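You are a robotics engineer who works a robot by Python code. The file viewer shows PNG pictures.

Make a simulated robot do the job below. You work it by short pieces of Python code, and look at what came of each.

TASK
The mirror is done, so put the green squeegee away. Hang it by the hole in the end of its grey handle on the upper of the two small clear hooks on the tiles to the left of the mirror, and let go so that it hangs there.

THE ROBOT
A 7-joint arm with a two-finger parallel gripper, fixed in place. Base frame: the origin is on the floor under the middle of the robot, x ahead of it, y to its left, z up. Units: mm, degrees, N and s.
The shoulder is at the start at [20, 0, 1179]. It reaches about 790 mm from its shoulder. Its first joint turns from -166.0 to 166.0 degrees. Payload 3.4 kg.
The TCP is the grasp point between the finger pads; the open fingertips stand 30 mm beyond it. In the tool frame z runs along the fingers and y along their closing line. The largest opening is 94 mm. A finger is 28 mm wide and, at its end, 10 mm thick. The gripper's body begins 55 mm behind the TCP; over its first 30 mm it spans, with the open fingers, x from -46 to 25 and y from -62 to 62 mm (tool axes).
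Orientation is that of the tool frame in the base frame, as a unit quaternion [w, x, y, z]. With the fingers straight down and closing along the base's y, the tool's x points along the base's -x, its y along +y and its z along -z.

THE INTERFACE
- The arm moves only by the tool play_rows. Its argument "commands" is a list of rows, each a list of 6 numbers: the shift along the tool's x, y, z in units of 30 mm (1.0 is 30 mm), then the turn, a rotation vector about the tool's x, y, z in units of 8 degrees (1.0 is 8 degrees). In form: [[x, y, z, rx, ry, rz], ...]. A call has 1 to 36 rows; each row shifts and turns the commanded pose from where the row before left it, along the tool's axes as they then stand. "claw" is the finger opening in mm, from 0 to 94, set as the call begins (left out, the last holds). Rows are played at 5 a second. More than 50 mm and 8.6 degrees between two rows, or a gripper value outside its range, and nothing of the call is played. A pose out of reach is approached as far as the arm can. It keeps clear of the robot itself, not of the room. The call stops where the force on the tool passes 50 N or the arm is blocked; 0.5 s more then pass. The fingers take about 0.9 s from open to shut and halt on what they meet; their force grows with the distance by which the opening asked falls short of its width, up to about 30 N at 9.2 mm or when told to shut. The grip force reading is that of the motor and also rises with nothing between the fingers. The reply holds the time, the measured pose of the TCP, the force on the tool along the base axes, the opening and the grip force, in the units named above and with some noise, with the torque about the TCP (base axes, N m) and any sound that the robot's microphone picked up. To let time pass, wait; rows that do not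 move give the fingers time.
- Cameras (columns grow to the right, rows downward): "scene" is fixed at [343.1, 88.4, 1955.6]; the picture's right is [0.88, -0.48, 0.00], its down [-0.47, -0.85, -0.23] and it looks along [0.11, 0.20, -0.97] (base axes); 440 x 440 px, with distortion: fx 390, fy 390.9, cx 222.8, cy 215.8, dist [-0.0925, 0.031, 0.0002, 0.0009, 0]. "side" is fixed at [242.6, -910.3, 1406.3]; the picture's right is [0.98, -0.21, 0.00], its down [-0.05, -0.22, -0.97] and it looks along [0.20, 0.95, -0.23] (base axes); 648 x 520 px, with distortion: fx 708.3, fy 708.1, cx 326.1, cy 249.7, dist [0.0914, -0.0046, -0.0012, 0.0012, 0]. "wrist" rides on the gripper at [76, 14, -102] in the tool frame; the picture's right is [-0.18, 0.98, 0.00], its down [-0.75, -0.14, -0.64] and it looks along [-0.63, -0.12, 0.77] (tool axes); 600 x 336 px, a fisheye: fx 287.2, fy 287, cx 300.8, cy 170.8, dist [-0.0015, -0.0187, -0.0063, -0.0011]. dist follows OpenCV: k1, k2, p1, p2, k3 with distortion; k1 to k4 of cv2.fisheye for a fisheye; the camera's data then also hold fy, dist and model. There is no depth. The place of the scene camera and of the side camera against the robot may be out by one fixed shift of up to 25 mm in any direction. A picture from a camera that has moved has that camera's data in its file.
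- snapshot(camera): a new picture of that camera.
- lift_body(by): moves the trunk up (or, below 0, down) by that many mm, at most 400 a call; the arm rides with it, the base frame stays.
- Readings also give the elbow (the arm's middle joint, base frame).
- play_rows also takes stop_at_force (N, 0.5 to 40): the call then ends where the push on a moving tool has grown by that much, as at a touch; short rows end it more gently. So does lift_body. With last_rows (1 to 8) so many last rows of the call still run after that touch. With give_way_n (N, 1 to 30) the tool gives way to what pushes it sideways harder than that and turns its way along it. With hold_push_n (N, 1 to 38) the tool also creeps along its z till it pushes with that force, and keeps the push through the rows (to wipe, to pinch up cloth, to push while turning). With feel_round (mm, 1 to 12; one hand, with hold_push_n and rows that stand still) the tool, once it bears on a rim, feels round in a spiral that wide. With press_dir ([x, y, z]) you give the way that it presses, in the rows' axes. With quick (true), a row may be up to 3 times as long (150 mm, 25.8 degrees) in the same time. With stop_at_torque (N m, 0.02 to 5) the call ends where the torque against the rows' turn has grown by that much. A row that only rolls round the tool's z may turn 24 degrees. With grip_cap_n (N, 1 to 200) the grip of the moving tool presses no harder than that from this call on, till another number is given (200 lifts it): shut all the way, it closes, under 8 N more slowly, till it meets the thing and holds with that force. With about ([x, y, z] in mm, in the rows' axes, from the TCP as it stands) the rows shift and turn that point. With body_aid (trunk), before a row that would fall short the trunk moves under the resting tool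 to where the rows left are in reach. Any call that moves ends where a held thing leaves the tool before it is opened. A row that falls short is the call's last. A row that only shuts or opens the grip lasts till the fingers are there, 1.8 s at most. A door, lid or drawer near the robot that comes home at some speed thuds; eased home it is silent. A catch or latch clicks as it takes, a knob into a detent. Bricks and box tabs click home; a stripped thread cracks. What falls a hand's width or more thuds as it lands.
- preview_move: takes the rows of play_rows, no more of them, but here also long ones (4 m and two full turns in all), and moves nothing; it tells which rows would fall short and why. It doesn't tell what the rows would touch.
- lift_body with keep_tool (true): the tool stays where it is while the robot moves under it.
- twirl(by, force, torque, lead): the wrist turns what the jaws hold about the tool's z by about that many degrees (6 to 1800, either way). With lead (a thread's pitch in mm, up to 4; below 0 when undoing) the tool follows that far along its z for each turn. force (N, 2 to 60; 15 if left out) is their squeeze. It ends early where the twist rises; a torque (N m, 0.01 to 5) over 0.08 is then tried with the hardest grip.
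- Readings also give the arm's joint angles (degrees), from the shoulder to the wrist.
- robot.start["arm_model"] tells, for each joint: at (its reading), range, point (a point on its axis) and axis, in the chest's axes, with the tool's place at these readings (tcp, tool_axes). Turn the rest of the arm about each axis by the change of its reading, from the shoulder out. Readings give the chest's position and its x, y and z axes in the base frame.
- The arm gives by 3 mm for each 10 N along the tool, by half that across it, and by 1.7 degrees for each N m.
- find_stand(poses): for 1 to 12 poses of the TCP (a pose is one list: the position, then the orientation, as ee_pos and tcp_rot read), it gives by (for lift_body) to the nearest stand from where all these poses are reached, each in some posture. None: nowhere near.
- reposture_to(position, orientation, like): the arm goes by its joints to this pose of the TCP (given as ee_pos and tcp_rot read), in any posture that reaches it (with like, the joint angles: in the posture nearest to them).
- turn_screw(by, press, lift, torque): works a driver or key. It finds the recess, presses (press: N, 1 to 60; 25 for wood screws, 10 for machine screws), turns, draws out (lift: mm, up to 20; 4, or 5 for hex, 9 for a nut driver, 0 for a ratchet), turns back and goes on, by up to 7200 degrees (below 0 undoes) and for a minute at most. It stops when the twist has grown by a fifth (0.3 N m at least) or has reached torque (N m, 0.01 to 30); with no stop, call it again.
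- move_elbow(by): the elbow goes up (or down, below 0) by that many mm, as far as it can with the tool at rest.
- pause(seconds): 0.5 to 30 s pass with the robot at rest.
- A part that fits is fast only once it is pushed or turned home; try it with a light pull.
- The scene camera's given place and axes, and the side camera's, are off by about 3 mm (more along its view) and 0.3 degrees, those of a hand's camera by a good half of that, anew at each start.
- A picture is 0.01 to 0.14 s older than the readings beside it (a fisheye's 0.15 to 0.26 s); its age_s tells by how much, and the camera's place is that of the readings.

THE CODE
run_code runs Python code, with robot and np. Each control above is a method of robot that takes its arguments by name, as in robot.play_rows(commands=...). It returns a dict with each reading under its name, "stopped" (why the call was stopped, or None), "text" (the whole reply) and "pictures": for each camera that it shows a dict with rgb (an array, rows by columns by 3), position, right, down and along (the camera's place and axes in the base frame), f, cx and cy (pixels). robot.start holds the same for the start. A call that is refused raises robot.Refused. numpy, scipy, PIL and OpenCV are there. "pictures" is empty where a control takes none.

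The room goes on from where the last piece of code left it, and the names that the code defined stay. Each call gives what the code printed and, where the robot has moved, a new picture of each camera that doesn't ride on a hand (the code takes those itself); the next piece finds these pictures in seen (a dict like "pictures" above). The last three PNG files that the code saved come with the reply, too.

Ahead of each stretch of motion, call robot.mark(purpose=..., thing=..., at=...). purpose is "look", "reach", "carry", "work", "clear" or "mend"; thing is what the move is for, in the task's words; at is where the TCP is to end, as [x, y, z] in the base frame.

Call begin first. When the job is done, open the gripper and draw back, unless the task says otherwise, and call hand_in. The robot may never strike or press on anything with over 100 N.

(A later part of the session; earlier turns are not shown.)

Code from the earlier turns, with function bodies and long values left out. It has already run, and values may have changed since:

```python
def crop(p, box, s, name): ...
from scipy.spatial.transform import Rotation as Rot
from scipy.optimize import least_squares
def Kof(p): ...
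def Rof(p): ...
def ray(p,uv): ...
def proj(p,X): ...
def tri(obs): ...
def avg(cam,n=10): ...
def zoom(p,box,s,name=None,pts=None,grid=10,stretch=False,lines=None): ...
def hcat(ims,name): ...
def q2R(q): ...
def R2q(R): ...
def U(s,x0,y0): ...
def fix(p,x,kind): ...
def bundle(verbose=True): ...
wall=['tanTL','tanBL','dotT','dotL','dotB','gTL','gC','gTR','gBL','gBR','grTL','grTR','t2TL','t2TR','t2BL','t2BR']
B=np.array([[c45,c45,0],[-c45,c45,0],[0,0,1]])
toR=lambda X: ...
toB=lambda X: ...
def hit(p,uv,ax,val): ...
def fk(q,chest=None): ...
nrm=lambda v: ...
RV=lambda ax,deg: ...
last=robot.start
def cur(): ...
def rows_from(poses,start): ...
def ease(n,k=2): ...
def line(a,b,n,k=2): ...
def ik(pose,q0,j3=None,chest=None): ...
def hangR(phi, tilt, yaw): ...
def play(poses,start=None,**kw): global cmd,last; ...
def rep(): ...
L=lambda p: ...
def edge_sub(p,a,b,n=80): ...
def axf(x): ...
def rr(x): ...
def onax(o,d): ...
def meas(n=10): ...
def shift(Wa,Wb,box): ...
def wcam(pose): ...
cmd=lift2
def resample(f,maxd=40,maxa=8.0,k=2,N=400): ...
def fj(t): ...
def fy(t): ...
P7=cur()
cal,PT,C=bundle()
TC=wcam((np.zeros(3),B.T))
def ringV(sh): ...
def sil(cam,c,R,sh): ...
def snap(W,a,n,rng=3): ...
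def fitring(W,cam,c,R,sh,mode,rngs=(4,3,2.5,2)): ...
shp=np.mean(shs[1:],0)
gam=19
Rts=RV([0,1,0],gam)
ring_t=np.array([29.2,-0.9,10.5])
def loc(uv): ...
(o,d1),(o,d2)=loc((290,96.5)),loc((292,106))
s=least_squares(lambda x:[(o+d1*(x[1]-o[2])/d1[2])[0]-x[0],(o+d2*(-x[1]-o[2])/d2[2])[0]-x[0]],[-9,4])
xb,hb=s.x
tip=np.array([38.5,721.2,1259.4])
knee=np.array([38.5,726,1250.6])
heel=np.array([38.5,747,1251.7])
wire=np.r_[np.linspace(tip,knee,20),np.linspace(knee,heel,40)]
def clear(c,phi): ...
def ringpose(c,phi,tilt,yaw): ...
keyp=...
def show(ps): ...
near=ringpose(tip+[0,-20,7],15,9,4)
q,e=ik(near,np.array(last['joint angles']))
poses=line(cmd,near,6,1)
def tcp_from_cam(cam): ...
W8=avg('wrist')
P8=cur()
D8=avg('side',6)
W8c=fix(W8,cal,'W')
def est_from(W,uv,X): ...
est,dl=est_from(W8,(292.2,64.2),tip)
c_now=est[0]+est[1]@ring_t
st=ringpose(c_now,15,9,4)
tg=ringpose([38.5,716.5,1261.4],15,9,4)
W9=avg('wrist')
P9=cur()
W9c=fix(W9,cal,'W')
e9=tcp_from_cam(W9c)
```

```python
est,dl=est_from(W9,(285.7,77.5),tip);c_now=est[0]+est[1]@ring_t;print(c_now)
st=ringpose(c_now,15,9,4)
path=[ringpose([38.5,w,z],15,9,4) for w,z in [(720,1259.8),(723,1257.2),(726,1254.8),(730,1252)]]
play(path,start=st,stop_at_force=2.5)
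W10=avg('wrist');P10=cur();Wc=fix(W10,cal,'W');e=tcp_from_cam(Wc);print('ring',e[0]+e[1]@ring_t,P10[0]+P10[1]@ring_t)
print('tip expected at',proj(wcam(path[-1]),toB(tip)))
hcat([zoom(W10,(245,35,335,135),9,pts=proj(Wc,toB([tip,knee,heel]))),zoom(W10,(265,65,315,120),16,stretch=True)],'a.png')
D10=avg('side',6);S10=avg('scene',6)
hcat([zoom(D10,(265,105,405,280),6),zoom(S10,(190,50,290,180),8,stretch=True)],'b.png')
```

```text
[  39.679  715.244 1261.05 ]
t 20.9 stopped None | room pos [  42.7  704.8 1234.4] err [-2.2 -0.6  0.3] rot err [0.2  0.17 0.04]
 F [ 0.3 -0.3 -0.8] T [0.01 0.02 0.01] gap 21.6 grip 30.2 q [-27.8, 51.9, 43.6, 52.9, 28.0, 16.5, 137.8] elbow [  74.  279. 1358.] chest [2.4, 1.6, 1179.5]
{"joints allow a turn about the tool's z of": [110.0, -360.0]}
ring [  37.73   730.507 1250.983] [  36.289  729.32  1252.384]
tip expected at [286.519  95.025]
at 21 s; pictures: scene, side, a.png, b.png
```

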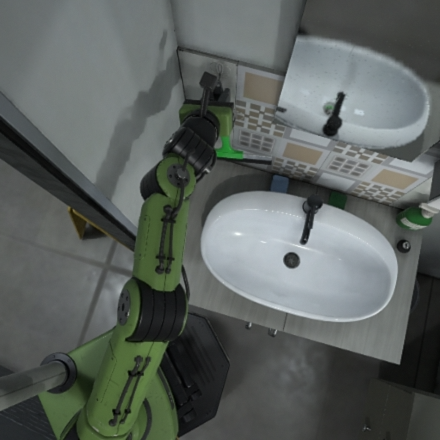

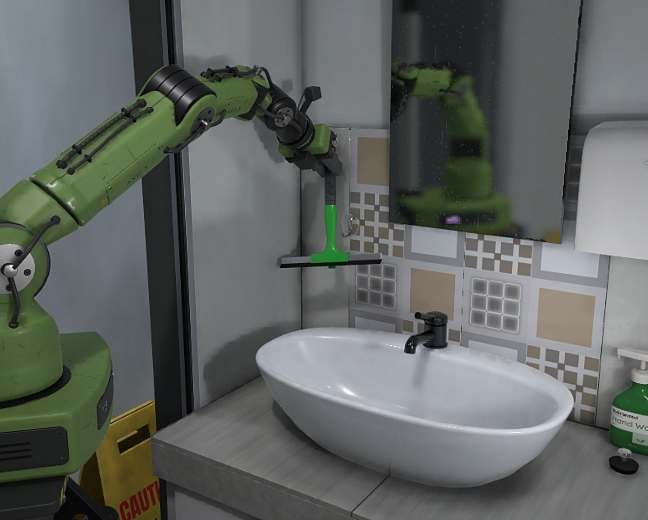

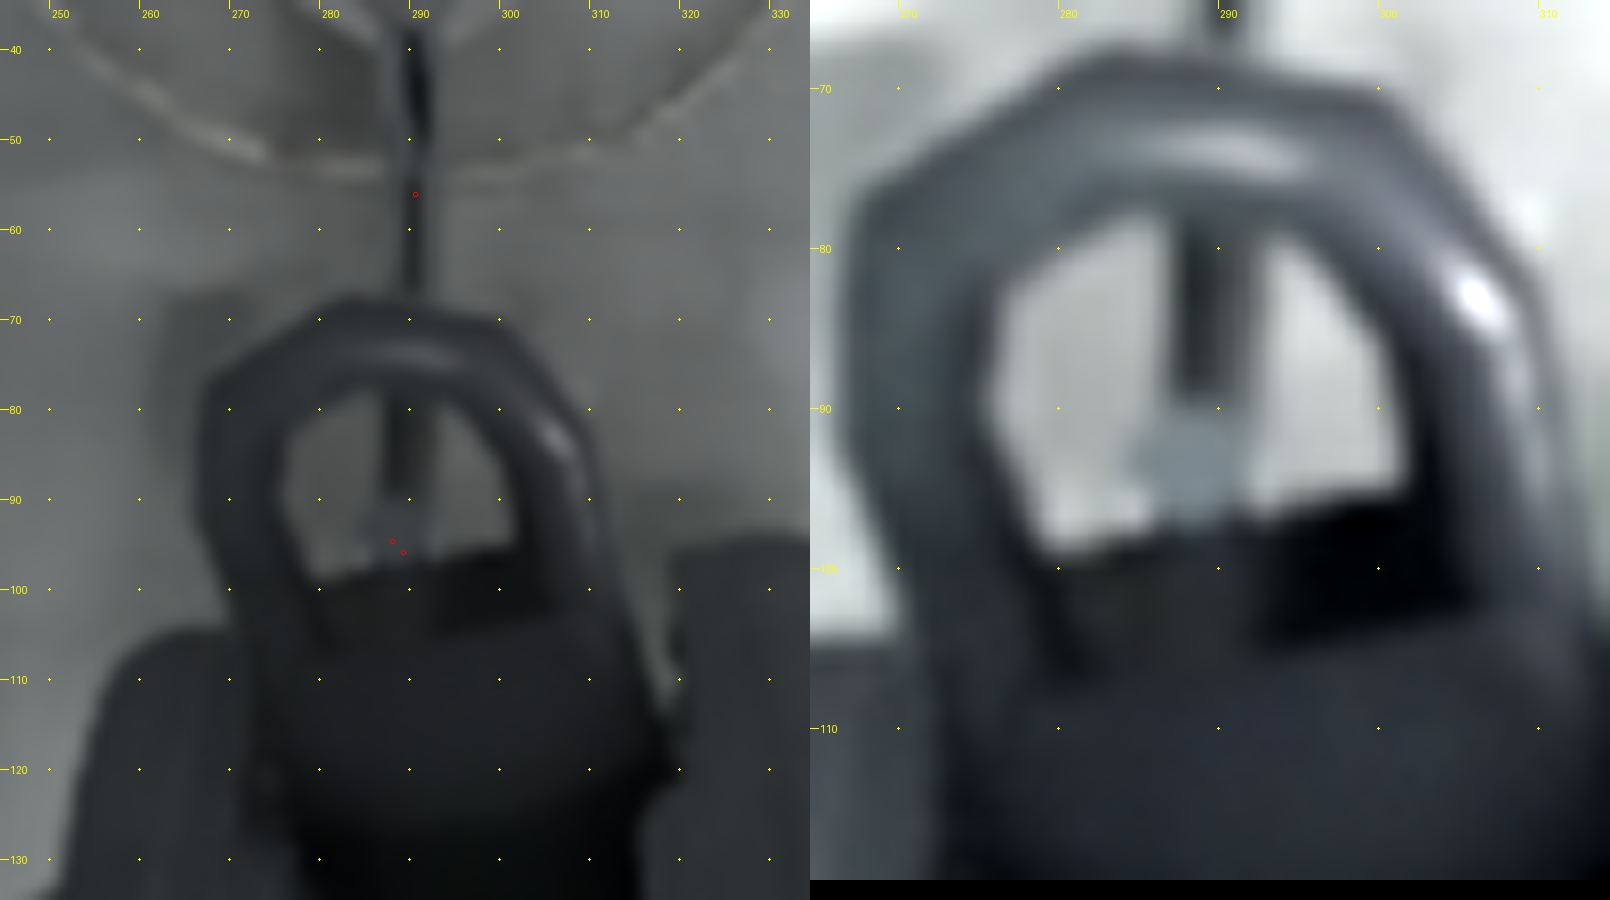

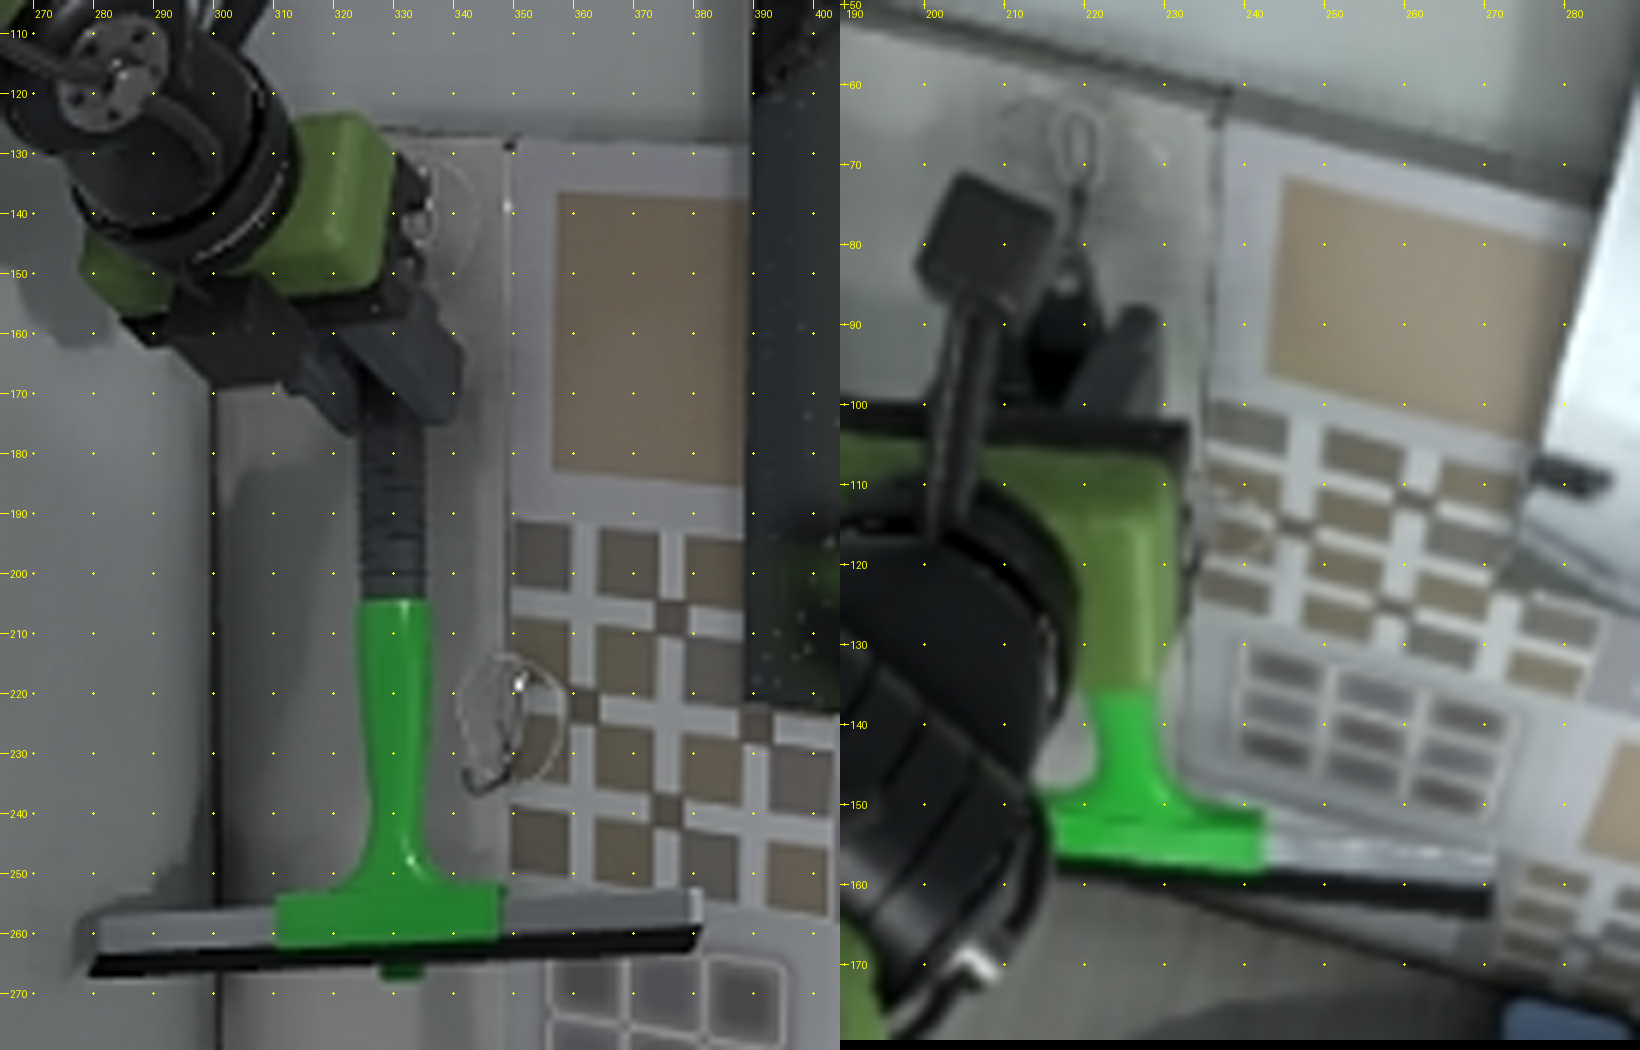

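```python
est,dl=est_from(W10,(288.3,93.3),tip);c_now=est[0]+est[1]@ring_t;print(c_now)
print('low tip',toR(tri([(C['S'],(231,127.8)),(C['D'],(342.2,233))])[0]))
X,e=tri([(C['S'],(271.3,155.2)),(C['D'],(381.3,252.3))]);print('chanR',toR(X),e,est[0]+est[1]@np.array(keyp['chanR']))
X,e=tri([(C['S'],(271,164.2)),(C['D'],(380,263))]);print('rubR',toR(X),e,est[0]+est[1]@np.array([-188.5,111.9,69]))
X,e=tri([(C['S'],(224.6,136.2)),(C['D'],(329.8,204.3))]);print('gg',toR(X),e,Rts.T@(est[1].T@(toR(X)-est[0])-ring_t))
cf=np.array([39.2,729.5,1247.6]);fin=ringpose(cf,2,7.3,0.5);show(fin)
print('neck',fin[0]+fin[1]@(ring_t+Rts@np.array([-158,9.5,0])))
path=[ringpose(c_now+(cf-c_now)*np.array([s,s,s**3]),15-13*s,9-1.7*s,4-3.5*s) for s in ease(7,1)]
st=ringpose(c_now,15,9,4)
print(robot.preview_move(commands=rows_from(path,st))['text'])
q,e=ik(fin,np.array(last['joint angles']));print(q,toR(fk(q)[2][3:6]))
```

```text
[  37.669  730.035 1250.694]
low tip [  74.415  719.117 1092.905]
chanR [ 183.26   685.629 1074.012] [0.5, 0.5] [ 183.327  688.753 1071.803]
rubR [ 188.768  670.335 1057.063] [0.1, 0.1] [ 188.281  673.887 1056.522]
gg [  76.042  665.991 1158.885] [2.9, 2.9] [-109.709   16.765  -41.06 ]
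{'chanL': [-43.0, 716.0, 1030.0], 'rubL': [-39.0, 705.0, 1012.0], 'chanR': [176.0, 719.0, 1058.0], 'tab': [68.0, 734.0, 1026.0], 'fingL': [22.0, 742.0, 1223.0], 'fingR': [64.0, 742.0, 1228.0], 'bodyL': [-24.0, 638.0, 1270.0], 'bodyL2': [-23.0, 666.0, 1259.0], 'j6': [37.0, 518.0, 1297.0]}
neck [  68.745  724.33  1092.183]
every row is in reach
[-23.48   52.828  46.038  67.296  22.029  -8.243 144.948] [[  90.078  274.82  1355.783]
 [  39.034  454.54  1331.259]
 [  36.506  517.84  1297.413]]
at 21 s; pictures: scene, side
```

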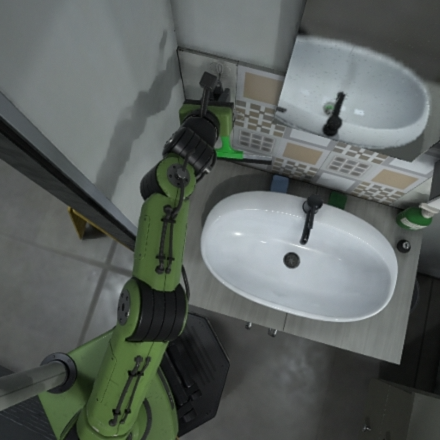

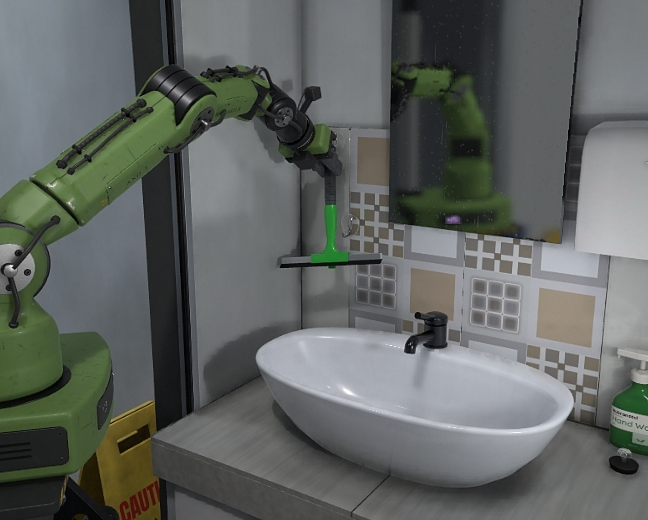

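```python
robot.mark(purpose='carry',thing='green squeegee onto the upper hook',at=L(fin[0]))
play(path,start=st,stop_at_force=2.5)
W11=avg('wrist');P11=cur();Wc=fix(W11,cal,'W');e=tcp_from_cam(Wc);print('ring',e[0]+e[1]@ring_t,P11[0]+P11[1]@ring_t)
print('tip, knee expected at',proj(wcam(path[-1]),toB([tip,knee])))
hcat([zoom(W11,(245,35,335,135),9,pts=proj(Wc,toB([tip,knee,heel]))),zoom(W11,(265,65,315,120),16,stretch=True)],'a.png')
D11=avg('side',6);S11=avg('scene',6)
hcat([zoom(D11,(265,105,405,280),6),zoom(S11,(190,50,290,180),8,stretch=True)],'b.png')
```

```text
t 22.6 stopped None | room pos [  42.3  708.9 1225.5] err [-1.1 -0.3  1.1] rot err [ 0.15 -0.1  -0.02]
 F [-0.4 -0.5 -1.1] T [-0.06  0.02 -0.02] gap 21.6 grip 29.9 q [-22.7, 52.0, 47.4, 68.6, 22.9, -8.5, 144.9] elbow [  93.  272. 1360.] chest [2.4, 1.4, 1179.5]
{"joints allow a turn about the tool's z of": [100.0, -360.0]}
ring [  38.342  730.114 1249.708] [  38.106  729.203 1248.649]
tip, knee expected at [[284.208  79.706]
 [285.783  87.349]]
at 23 s; pictures: scene, side, a.png, b.png
```

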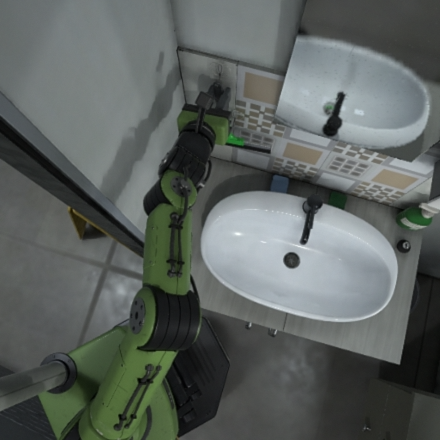

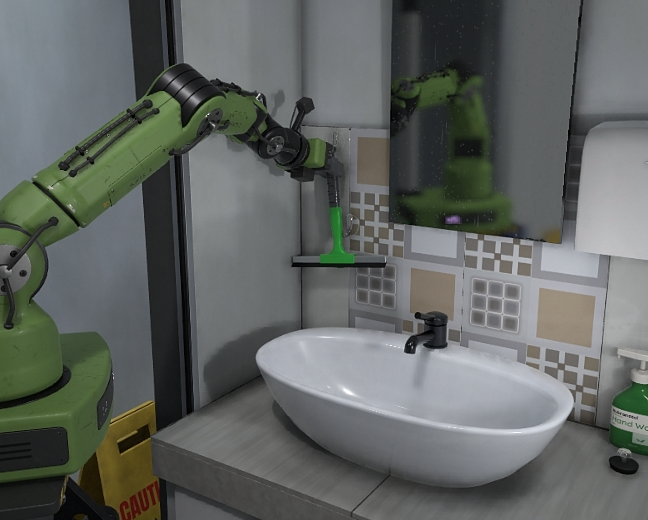

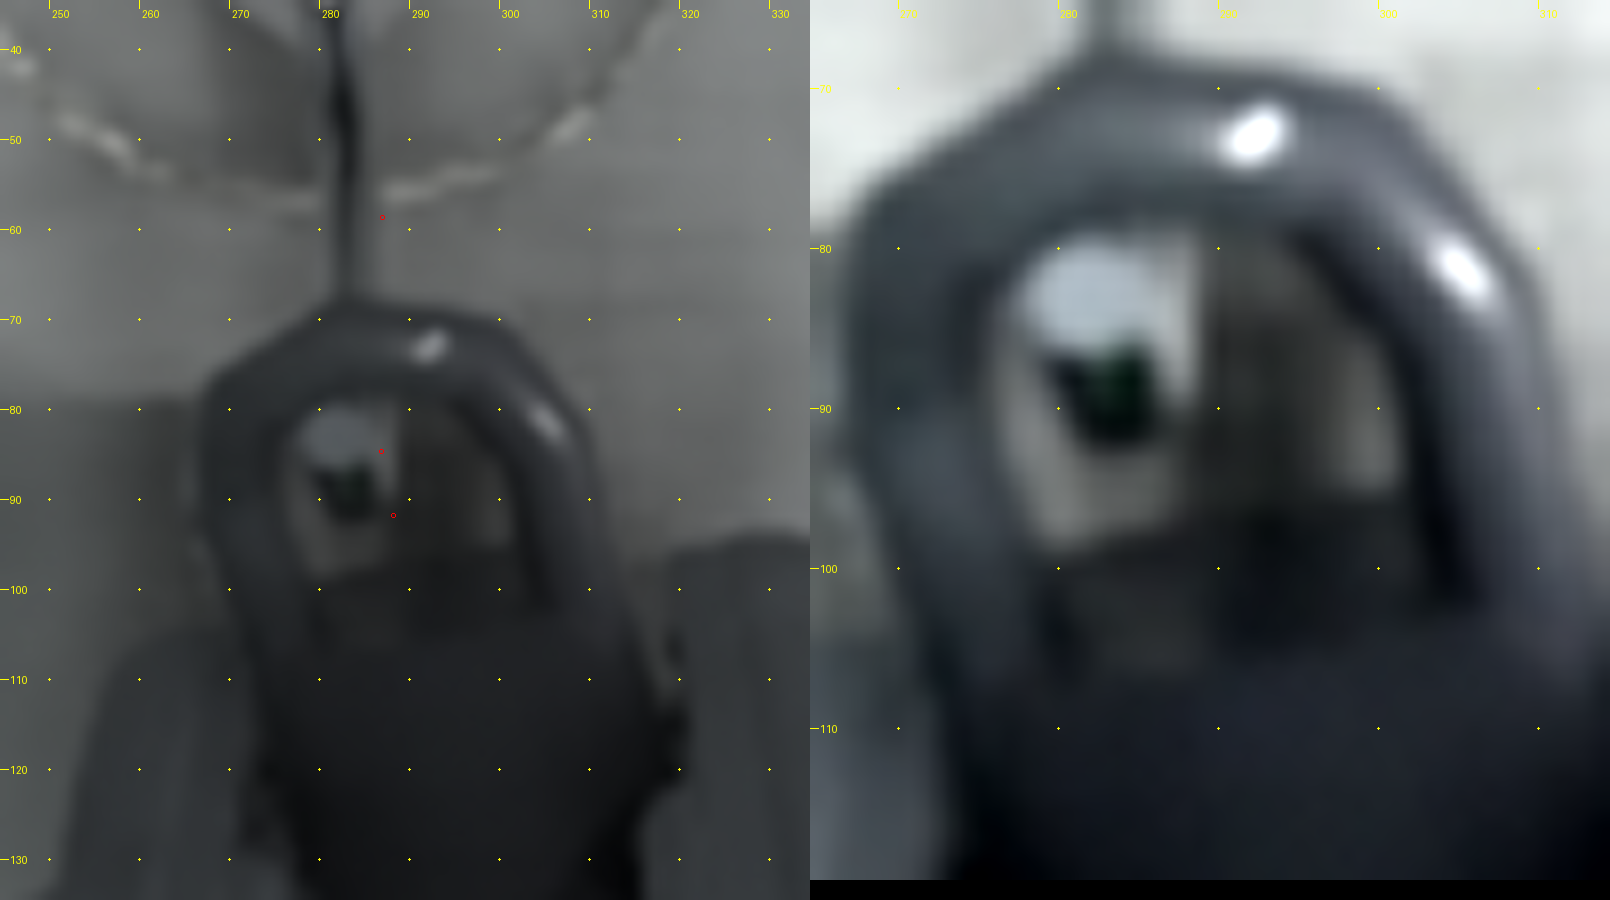

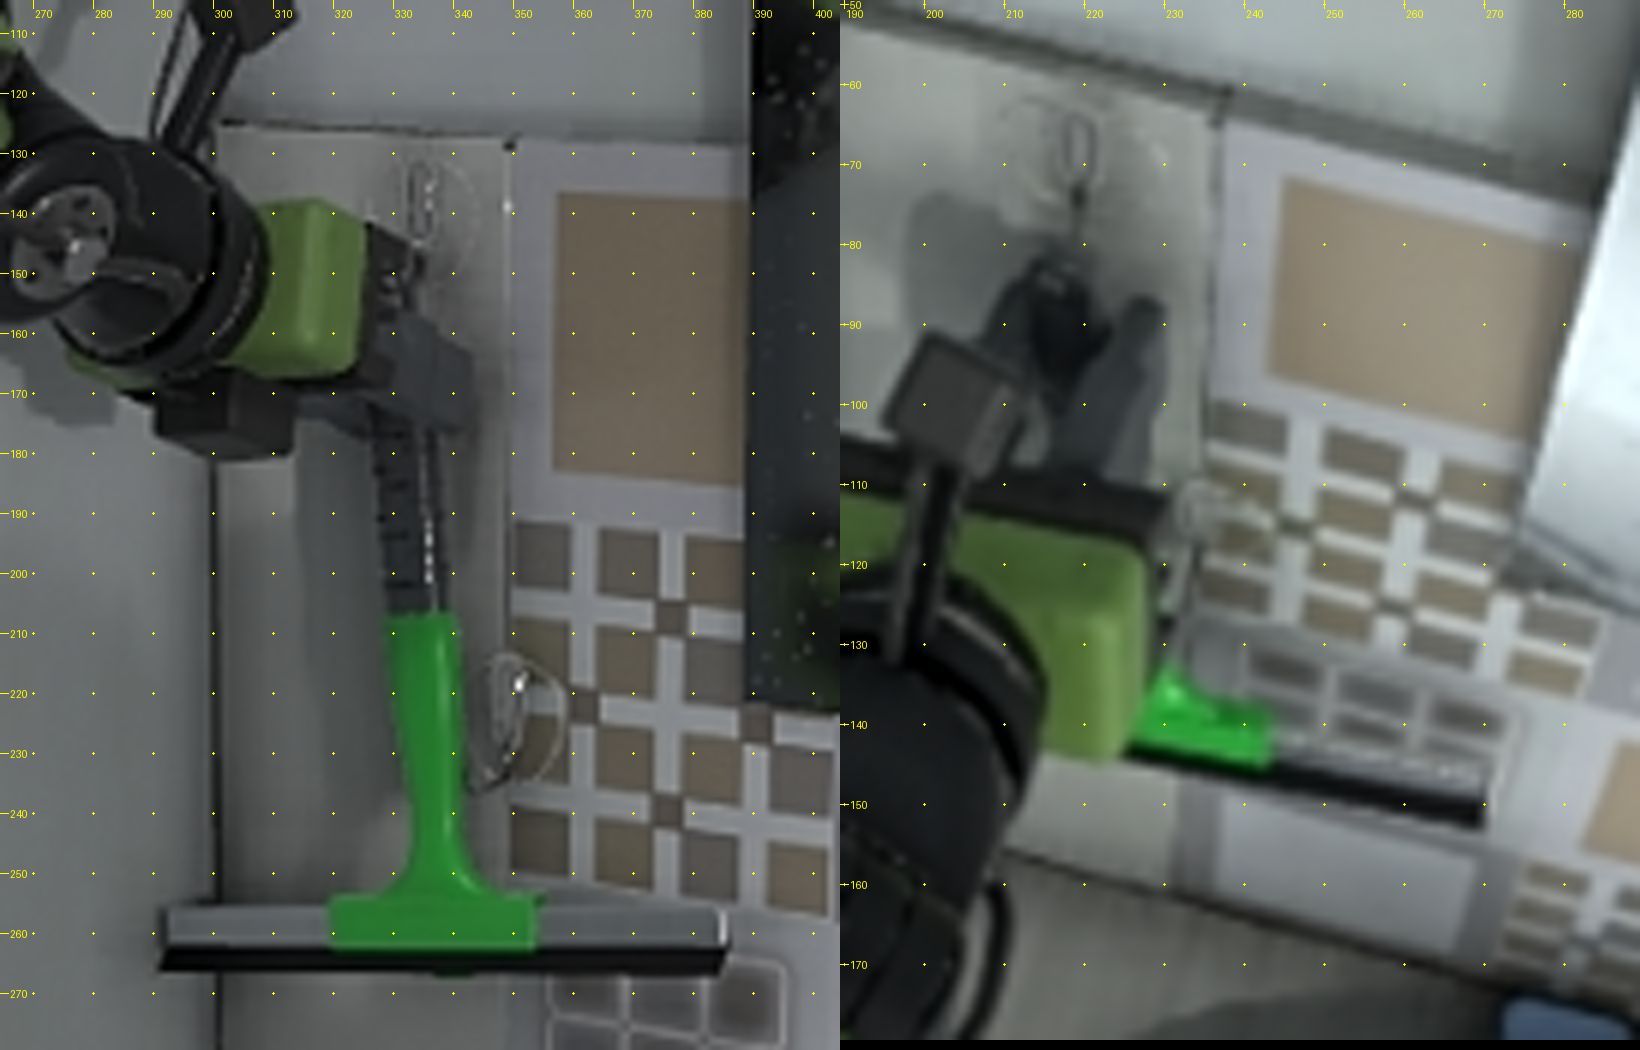

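```python
est,dl=est_from(W11,(282,83),tip);c_now=est[0]+est[1]@ring_t;print(c_now)
seat=(cmd[0]+np.array([-0.6,-0.3,-2.0]),cmd[1])
robot.mark(purpose='carry',thing='green squeegee onto the upper hook',at=L(seat[0]))
play([seat],start=cmd,stop_at_force=2)
back=(seat[0]+np.array([45,-135,40]),seat[1])
robot.mark(purpose='clear',thing='green squeegee',at=L(back[0]))
play([cmd],start=cmd,claw=46)
W12=avg('wrist',6);D12=avg('side',6);S12=avg('scene',6)
zoom(W12,(220,20,380,215),5,'a.png')
hcat([zoom(D12,(265,105,405,280),6),zoom(S12,(190,50,290,180),8,stretch=True)],'b.png')
```

```text
[  40.139  729.632 1249.054]
t 23.2 stopped None | room pos [  42.4  708.3 1223.4] err [-0.4 -0.7  1. ] rot err [-0.1  -0.22 -0.02]
 F [ 0.7  0.4 -1.1] T [0.02 0.05 0.03] gap 21.6 grip 30.3 q [-22.6, 52.2, 47.3, 68.9, 22.8, -8.9, 144.9] elbow [  92.  274. 1358.] chest [2.4, 1.4, 1179.5]
{"joints allow a turn about the tool's z of": [100.0, -360.0]}
t 24.0 stopped None | room pos [  42.5  708.3 1223.8] err [-0.2 -0.7  1.4] rot err [ 0.2  -0.18 -0.  ]
 F [-0.1  0.3  1.1] T [-0.02 -0.04 -0.02] gap 45.8 grip 0.1 q [-22.6, 52.2, 47.4, 68.9, 22.7, -9.0, 144.9] elbow [  92.  274. 1358.] chest [2.3, 1.3, 1179.5]
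{'mean force': [0.37, 0.0, -0.1], "joints allow a turn about the tool's z of": [100.0, -360.0]}
at 24 s; pictures: scene, side, a.png, b.png
```

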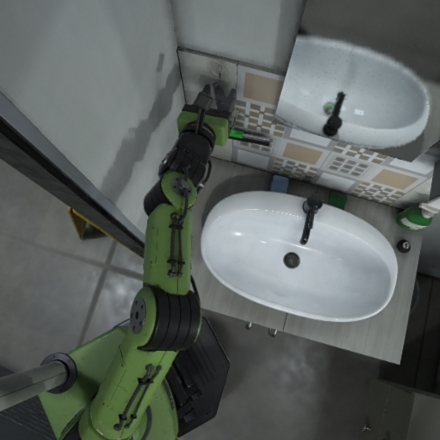

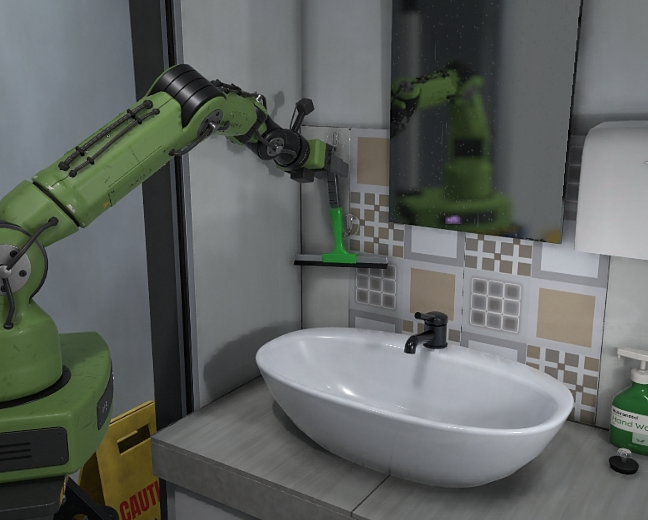

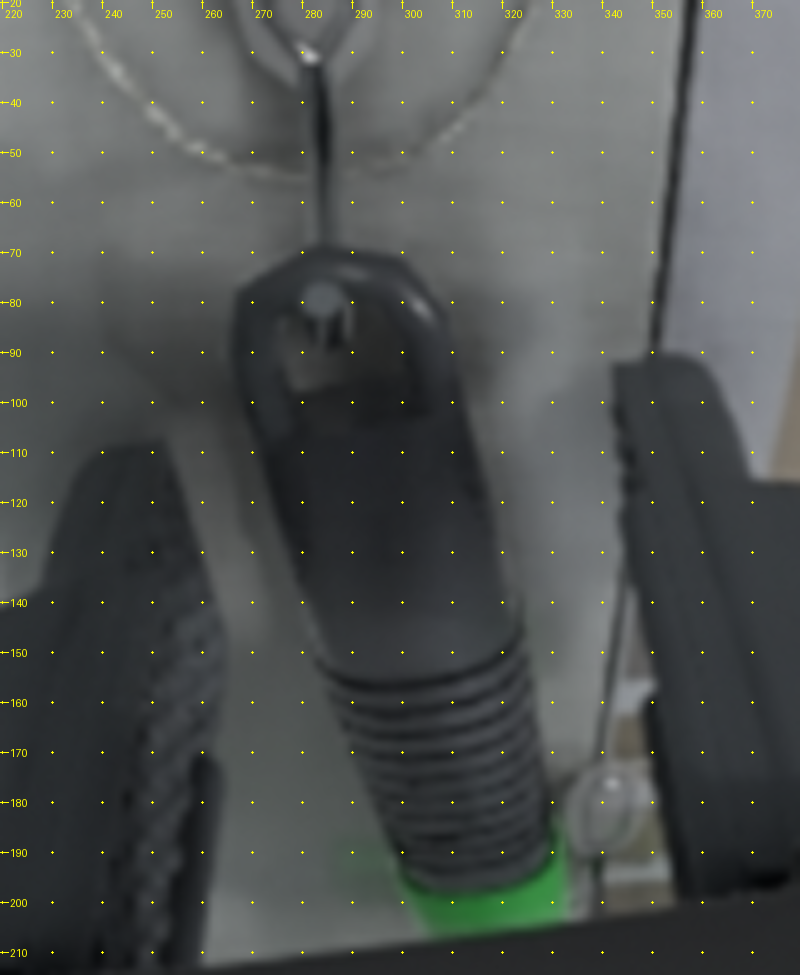

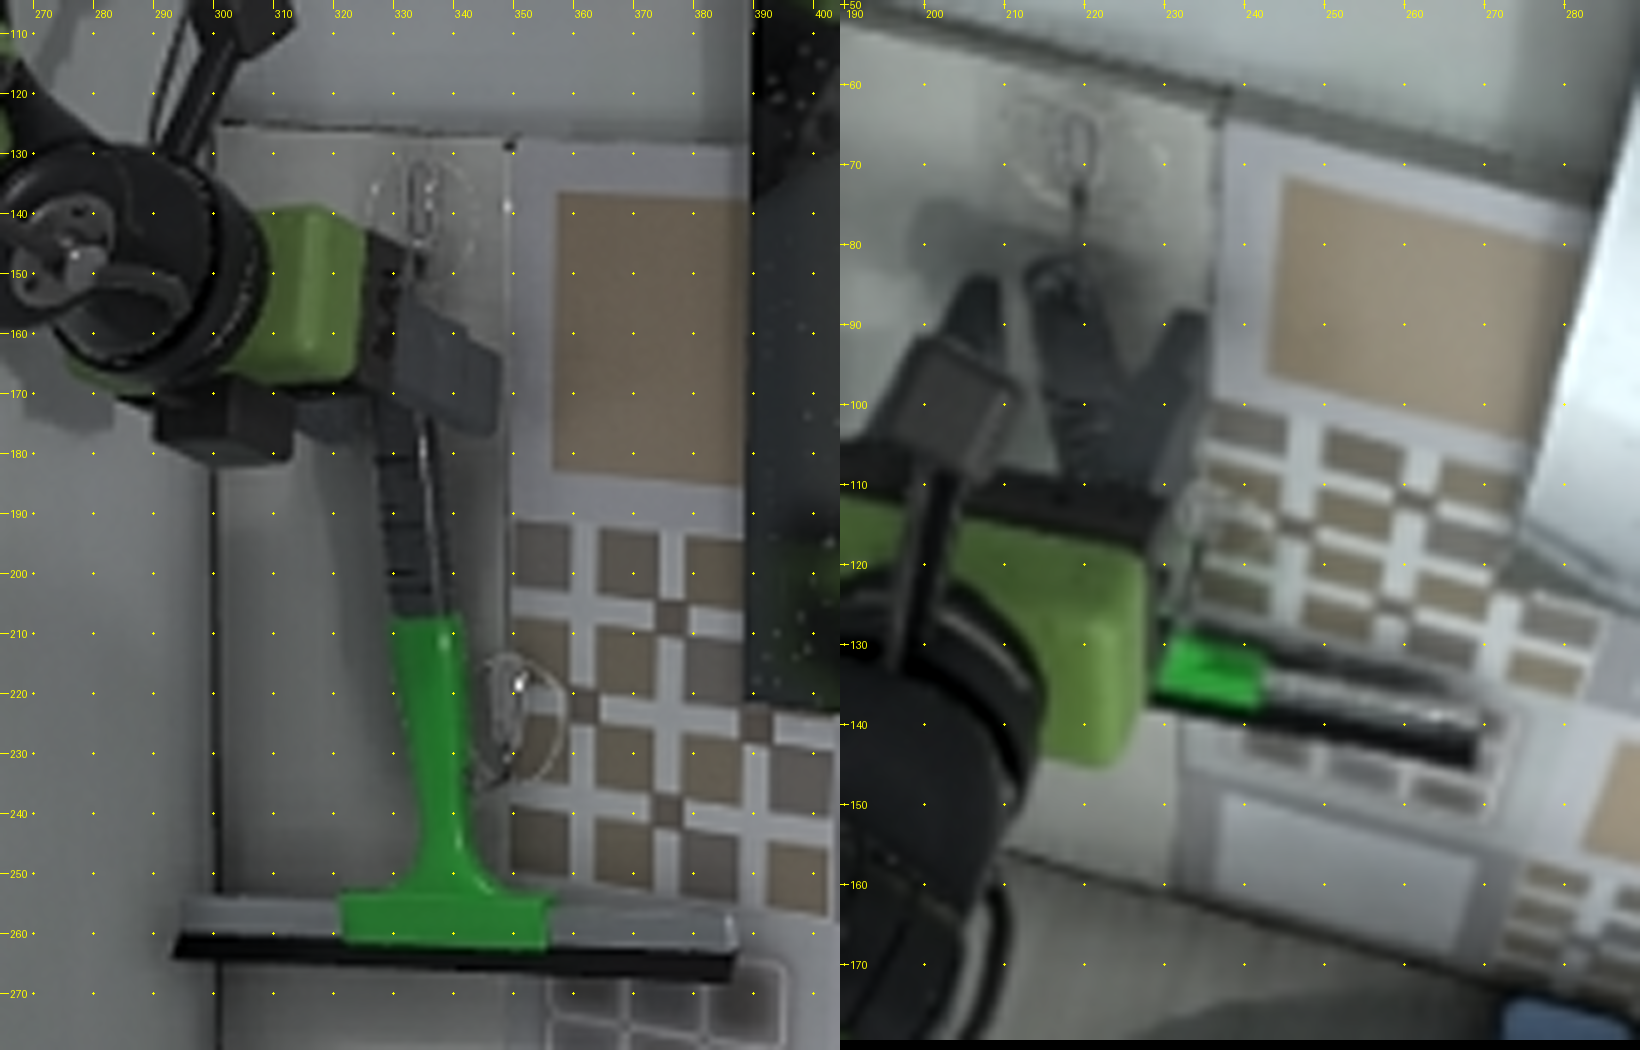

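```python
st=cmd;pe=st[0]+np.array([50,-145,100]);pm=st[0]-st[1][:,2]*100
path=[((1-s)**2*st[0]+2*s*(1-s)*pm+s*s*pe,st[1]) for s in ease(8,2)]
print(np.round([p[0]-st[0] for p in path],1))
pv=robot.preview_move(commands=rows_from(path,st))['text'];print(pv)
if pv=='every row is in reach':
    robot.mark(purpose='clear',thing='green squeegee',at=L(pe))
    play(path,start=st)
D13=avg('side',6);S13=avg('scene',6);W13=avg('wrist',6)
hcat([zoom(D13,(280,115,400,280),6),zoom(S13,(180,50,290,170),8,stretch=True)],'a.png')
zoom(W13,(150,0,400,170),5,'b.png',grid=0)
```

```text
[[  -0.2  -10.2    4. ]
 [   0.5  -30.    12.7]
 [   4.1  -57.6   26.9]
 [  10.8  -82.9   42.8]
 [  20.7 -106.    60.3]
 [  33.8 -126.6   79.3]
 [  44.3 -139.1   92.9]
 [  50.  -145.   100. ]]
every row is in reach
t 26.0 stopped None | room pos [  94.8  564.2 1323.1] err [2.1 0.2 0.7] rot err [ 0.24 -0.06  0.04]
 F [1.1 0.5 0.6] T [-0.02  0.04 -0.03] gap 45.8 grip 0.2 q [8.0, 22.6, 57.8, 100.9, 10.8, -4.8, 156.8] elbow [ 110.  123. 1472.] chest [1.9, 0.5, 1178.6]
{"joints allow a turn about the tool's z of": [40.0, -340.0]}
at 26 s; pictures: scene, side, a.png, b.png
```

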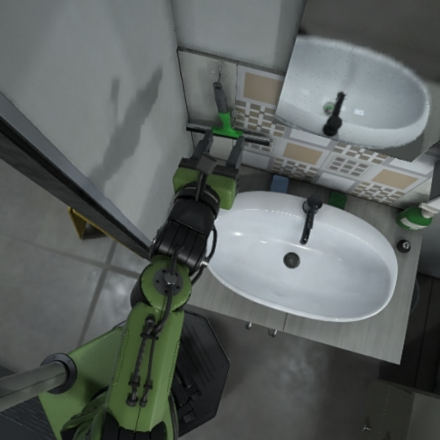

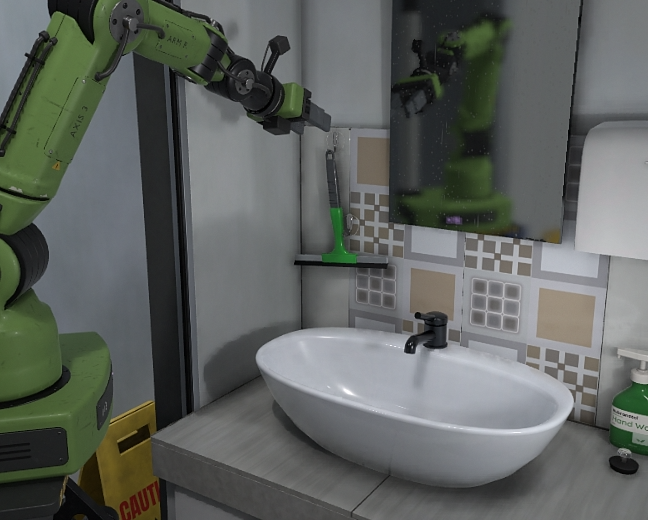

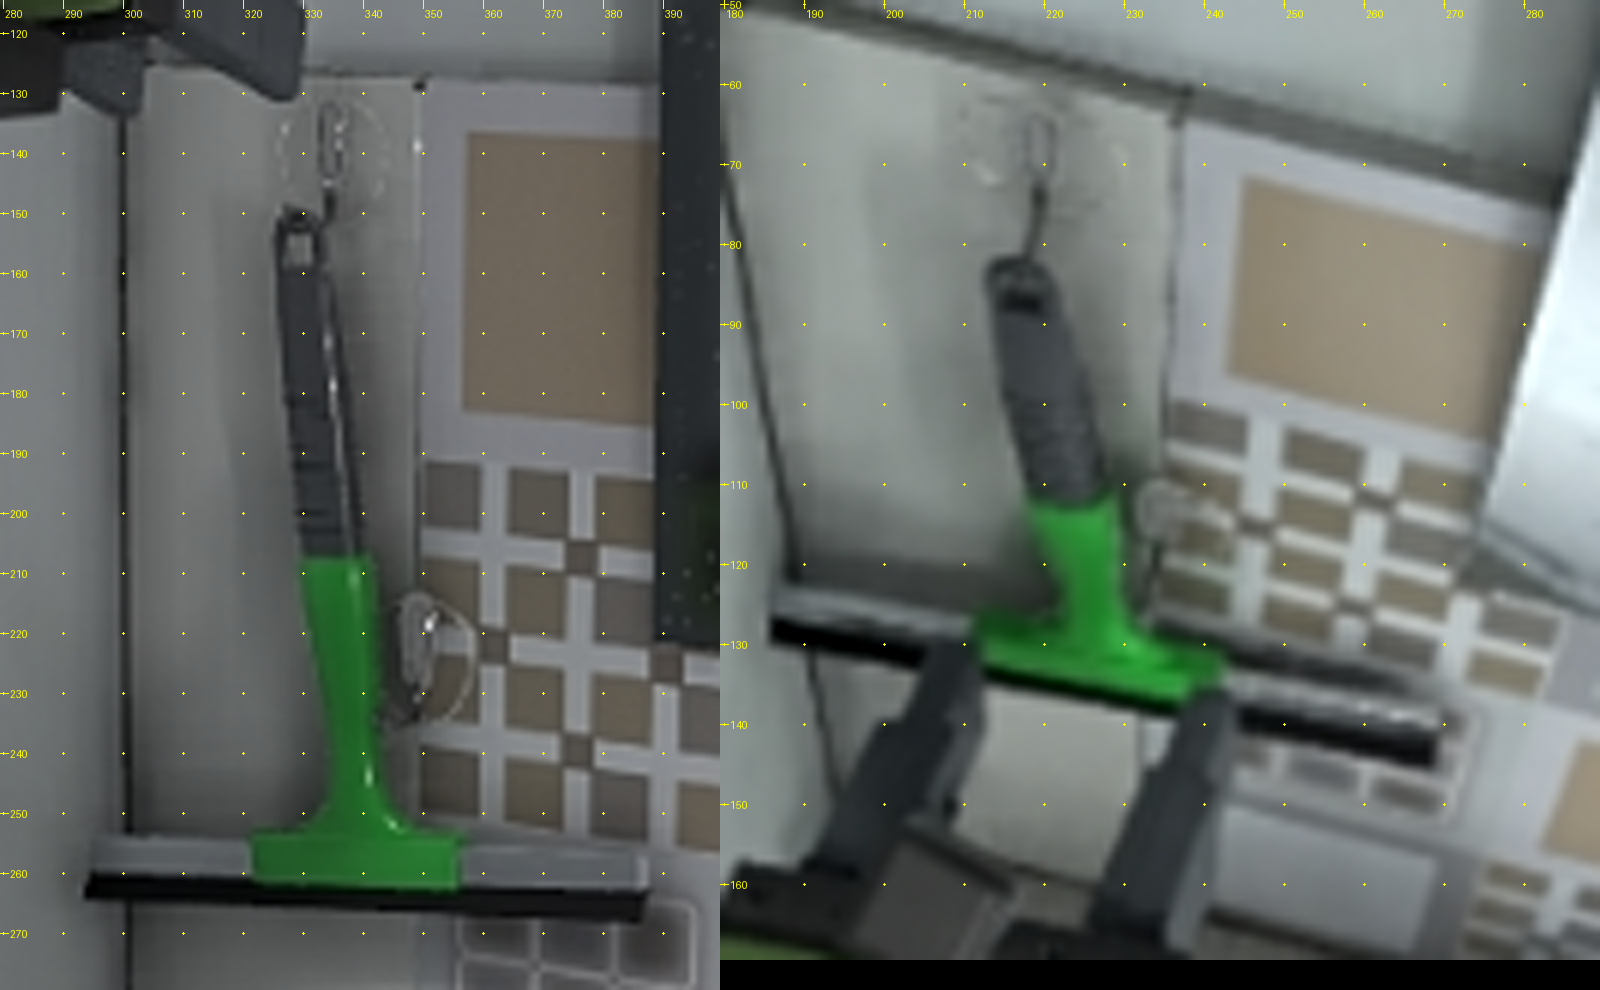

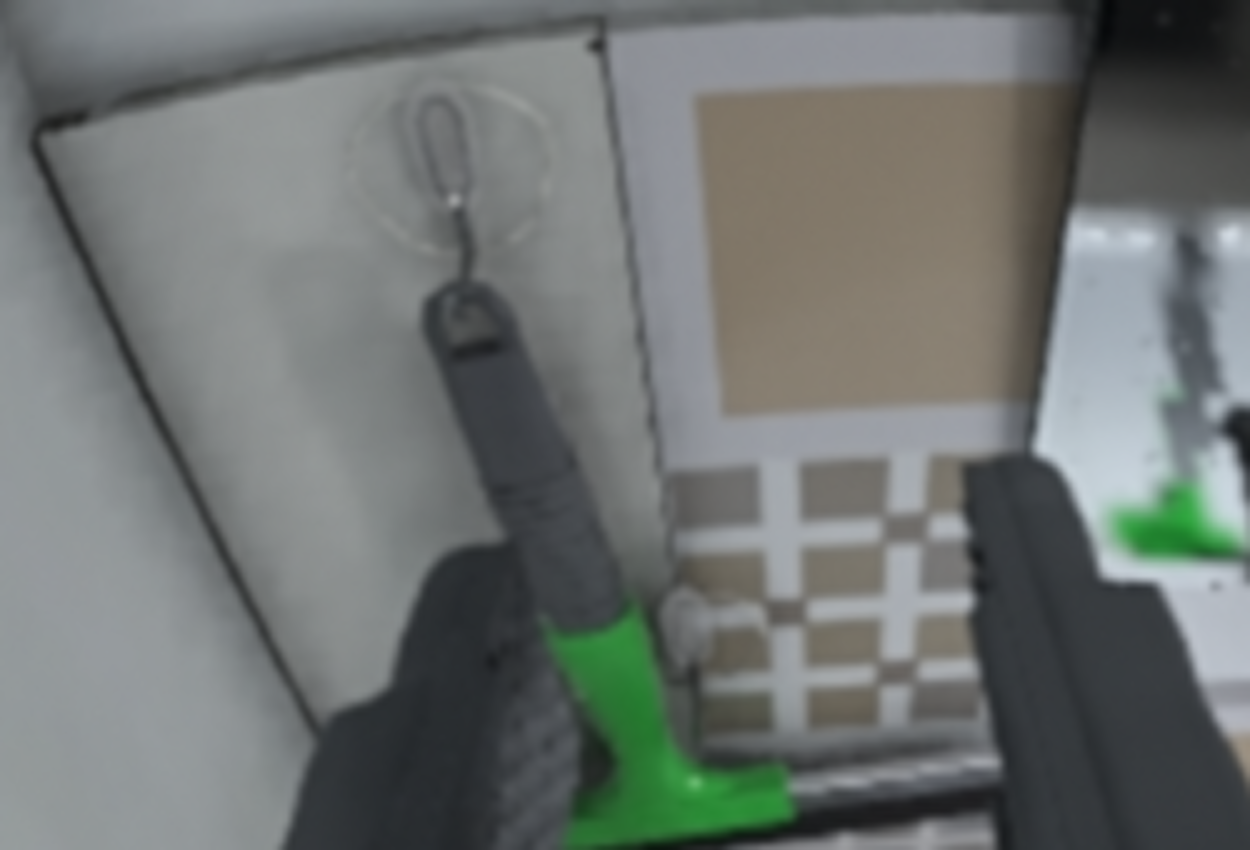

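Request:
hand_in()

```text
Handed in.
```

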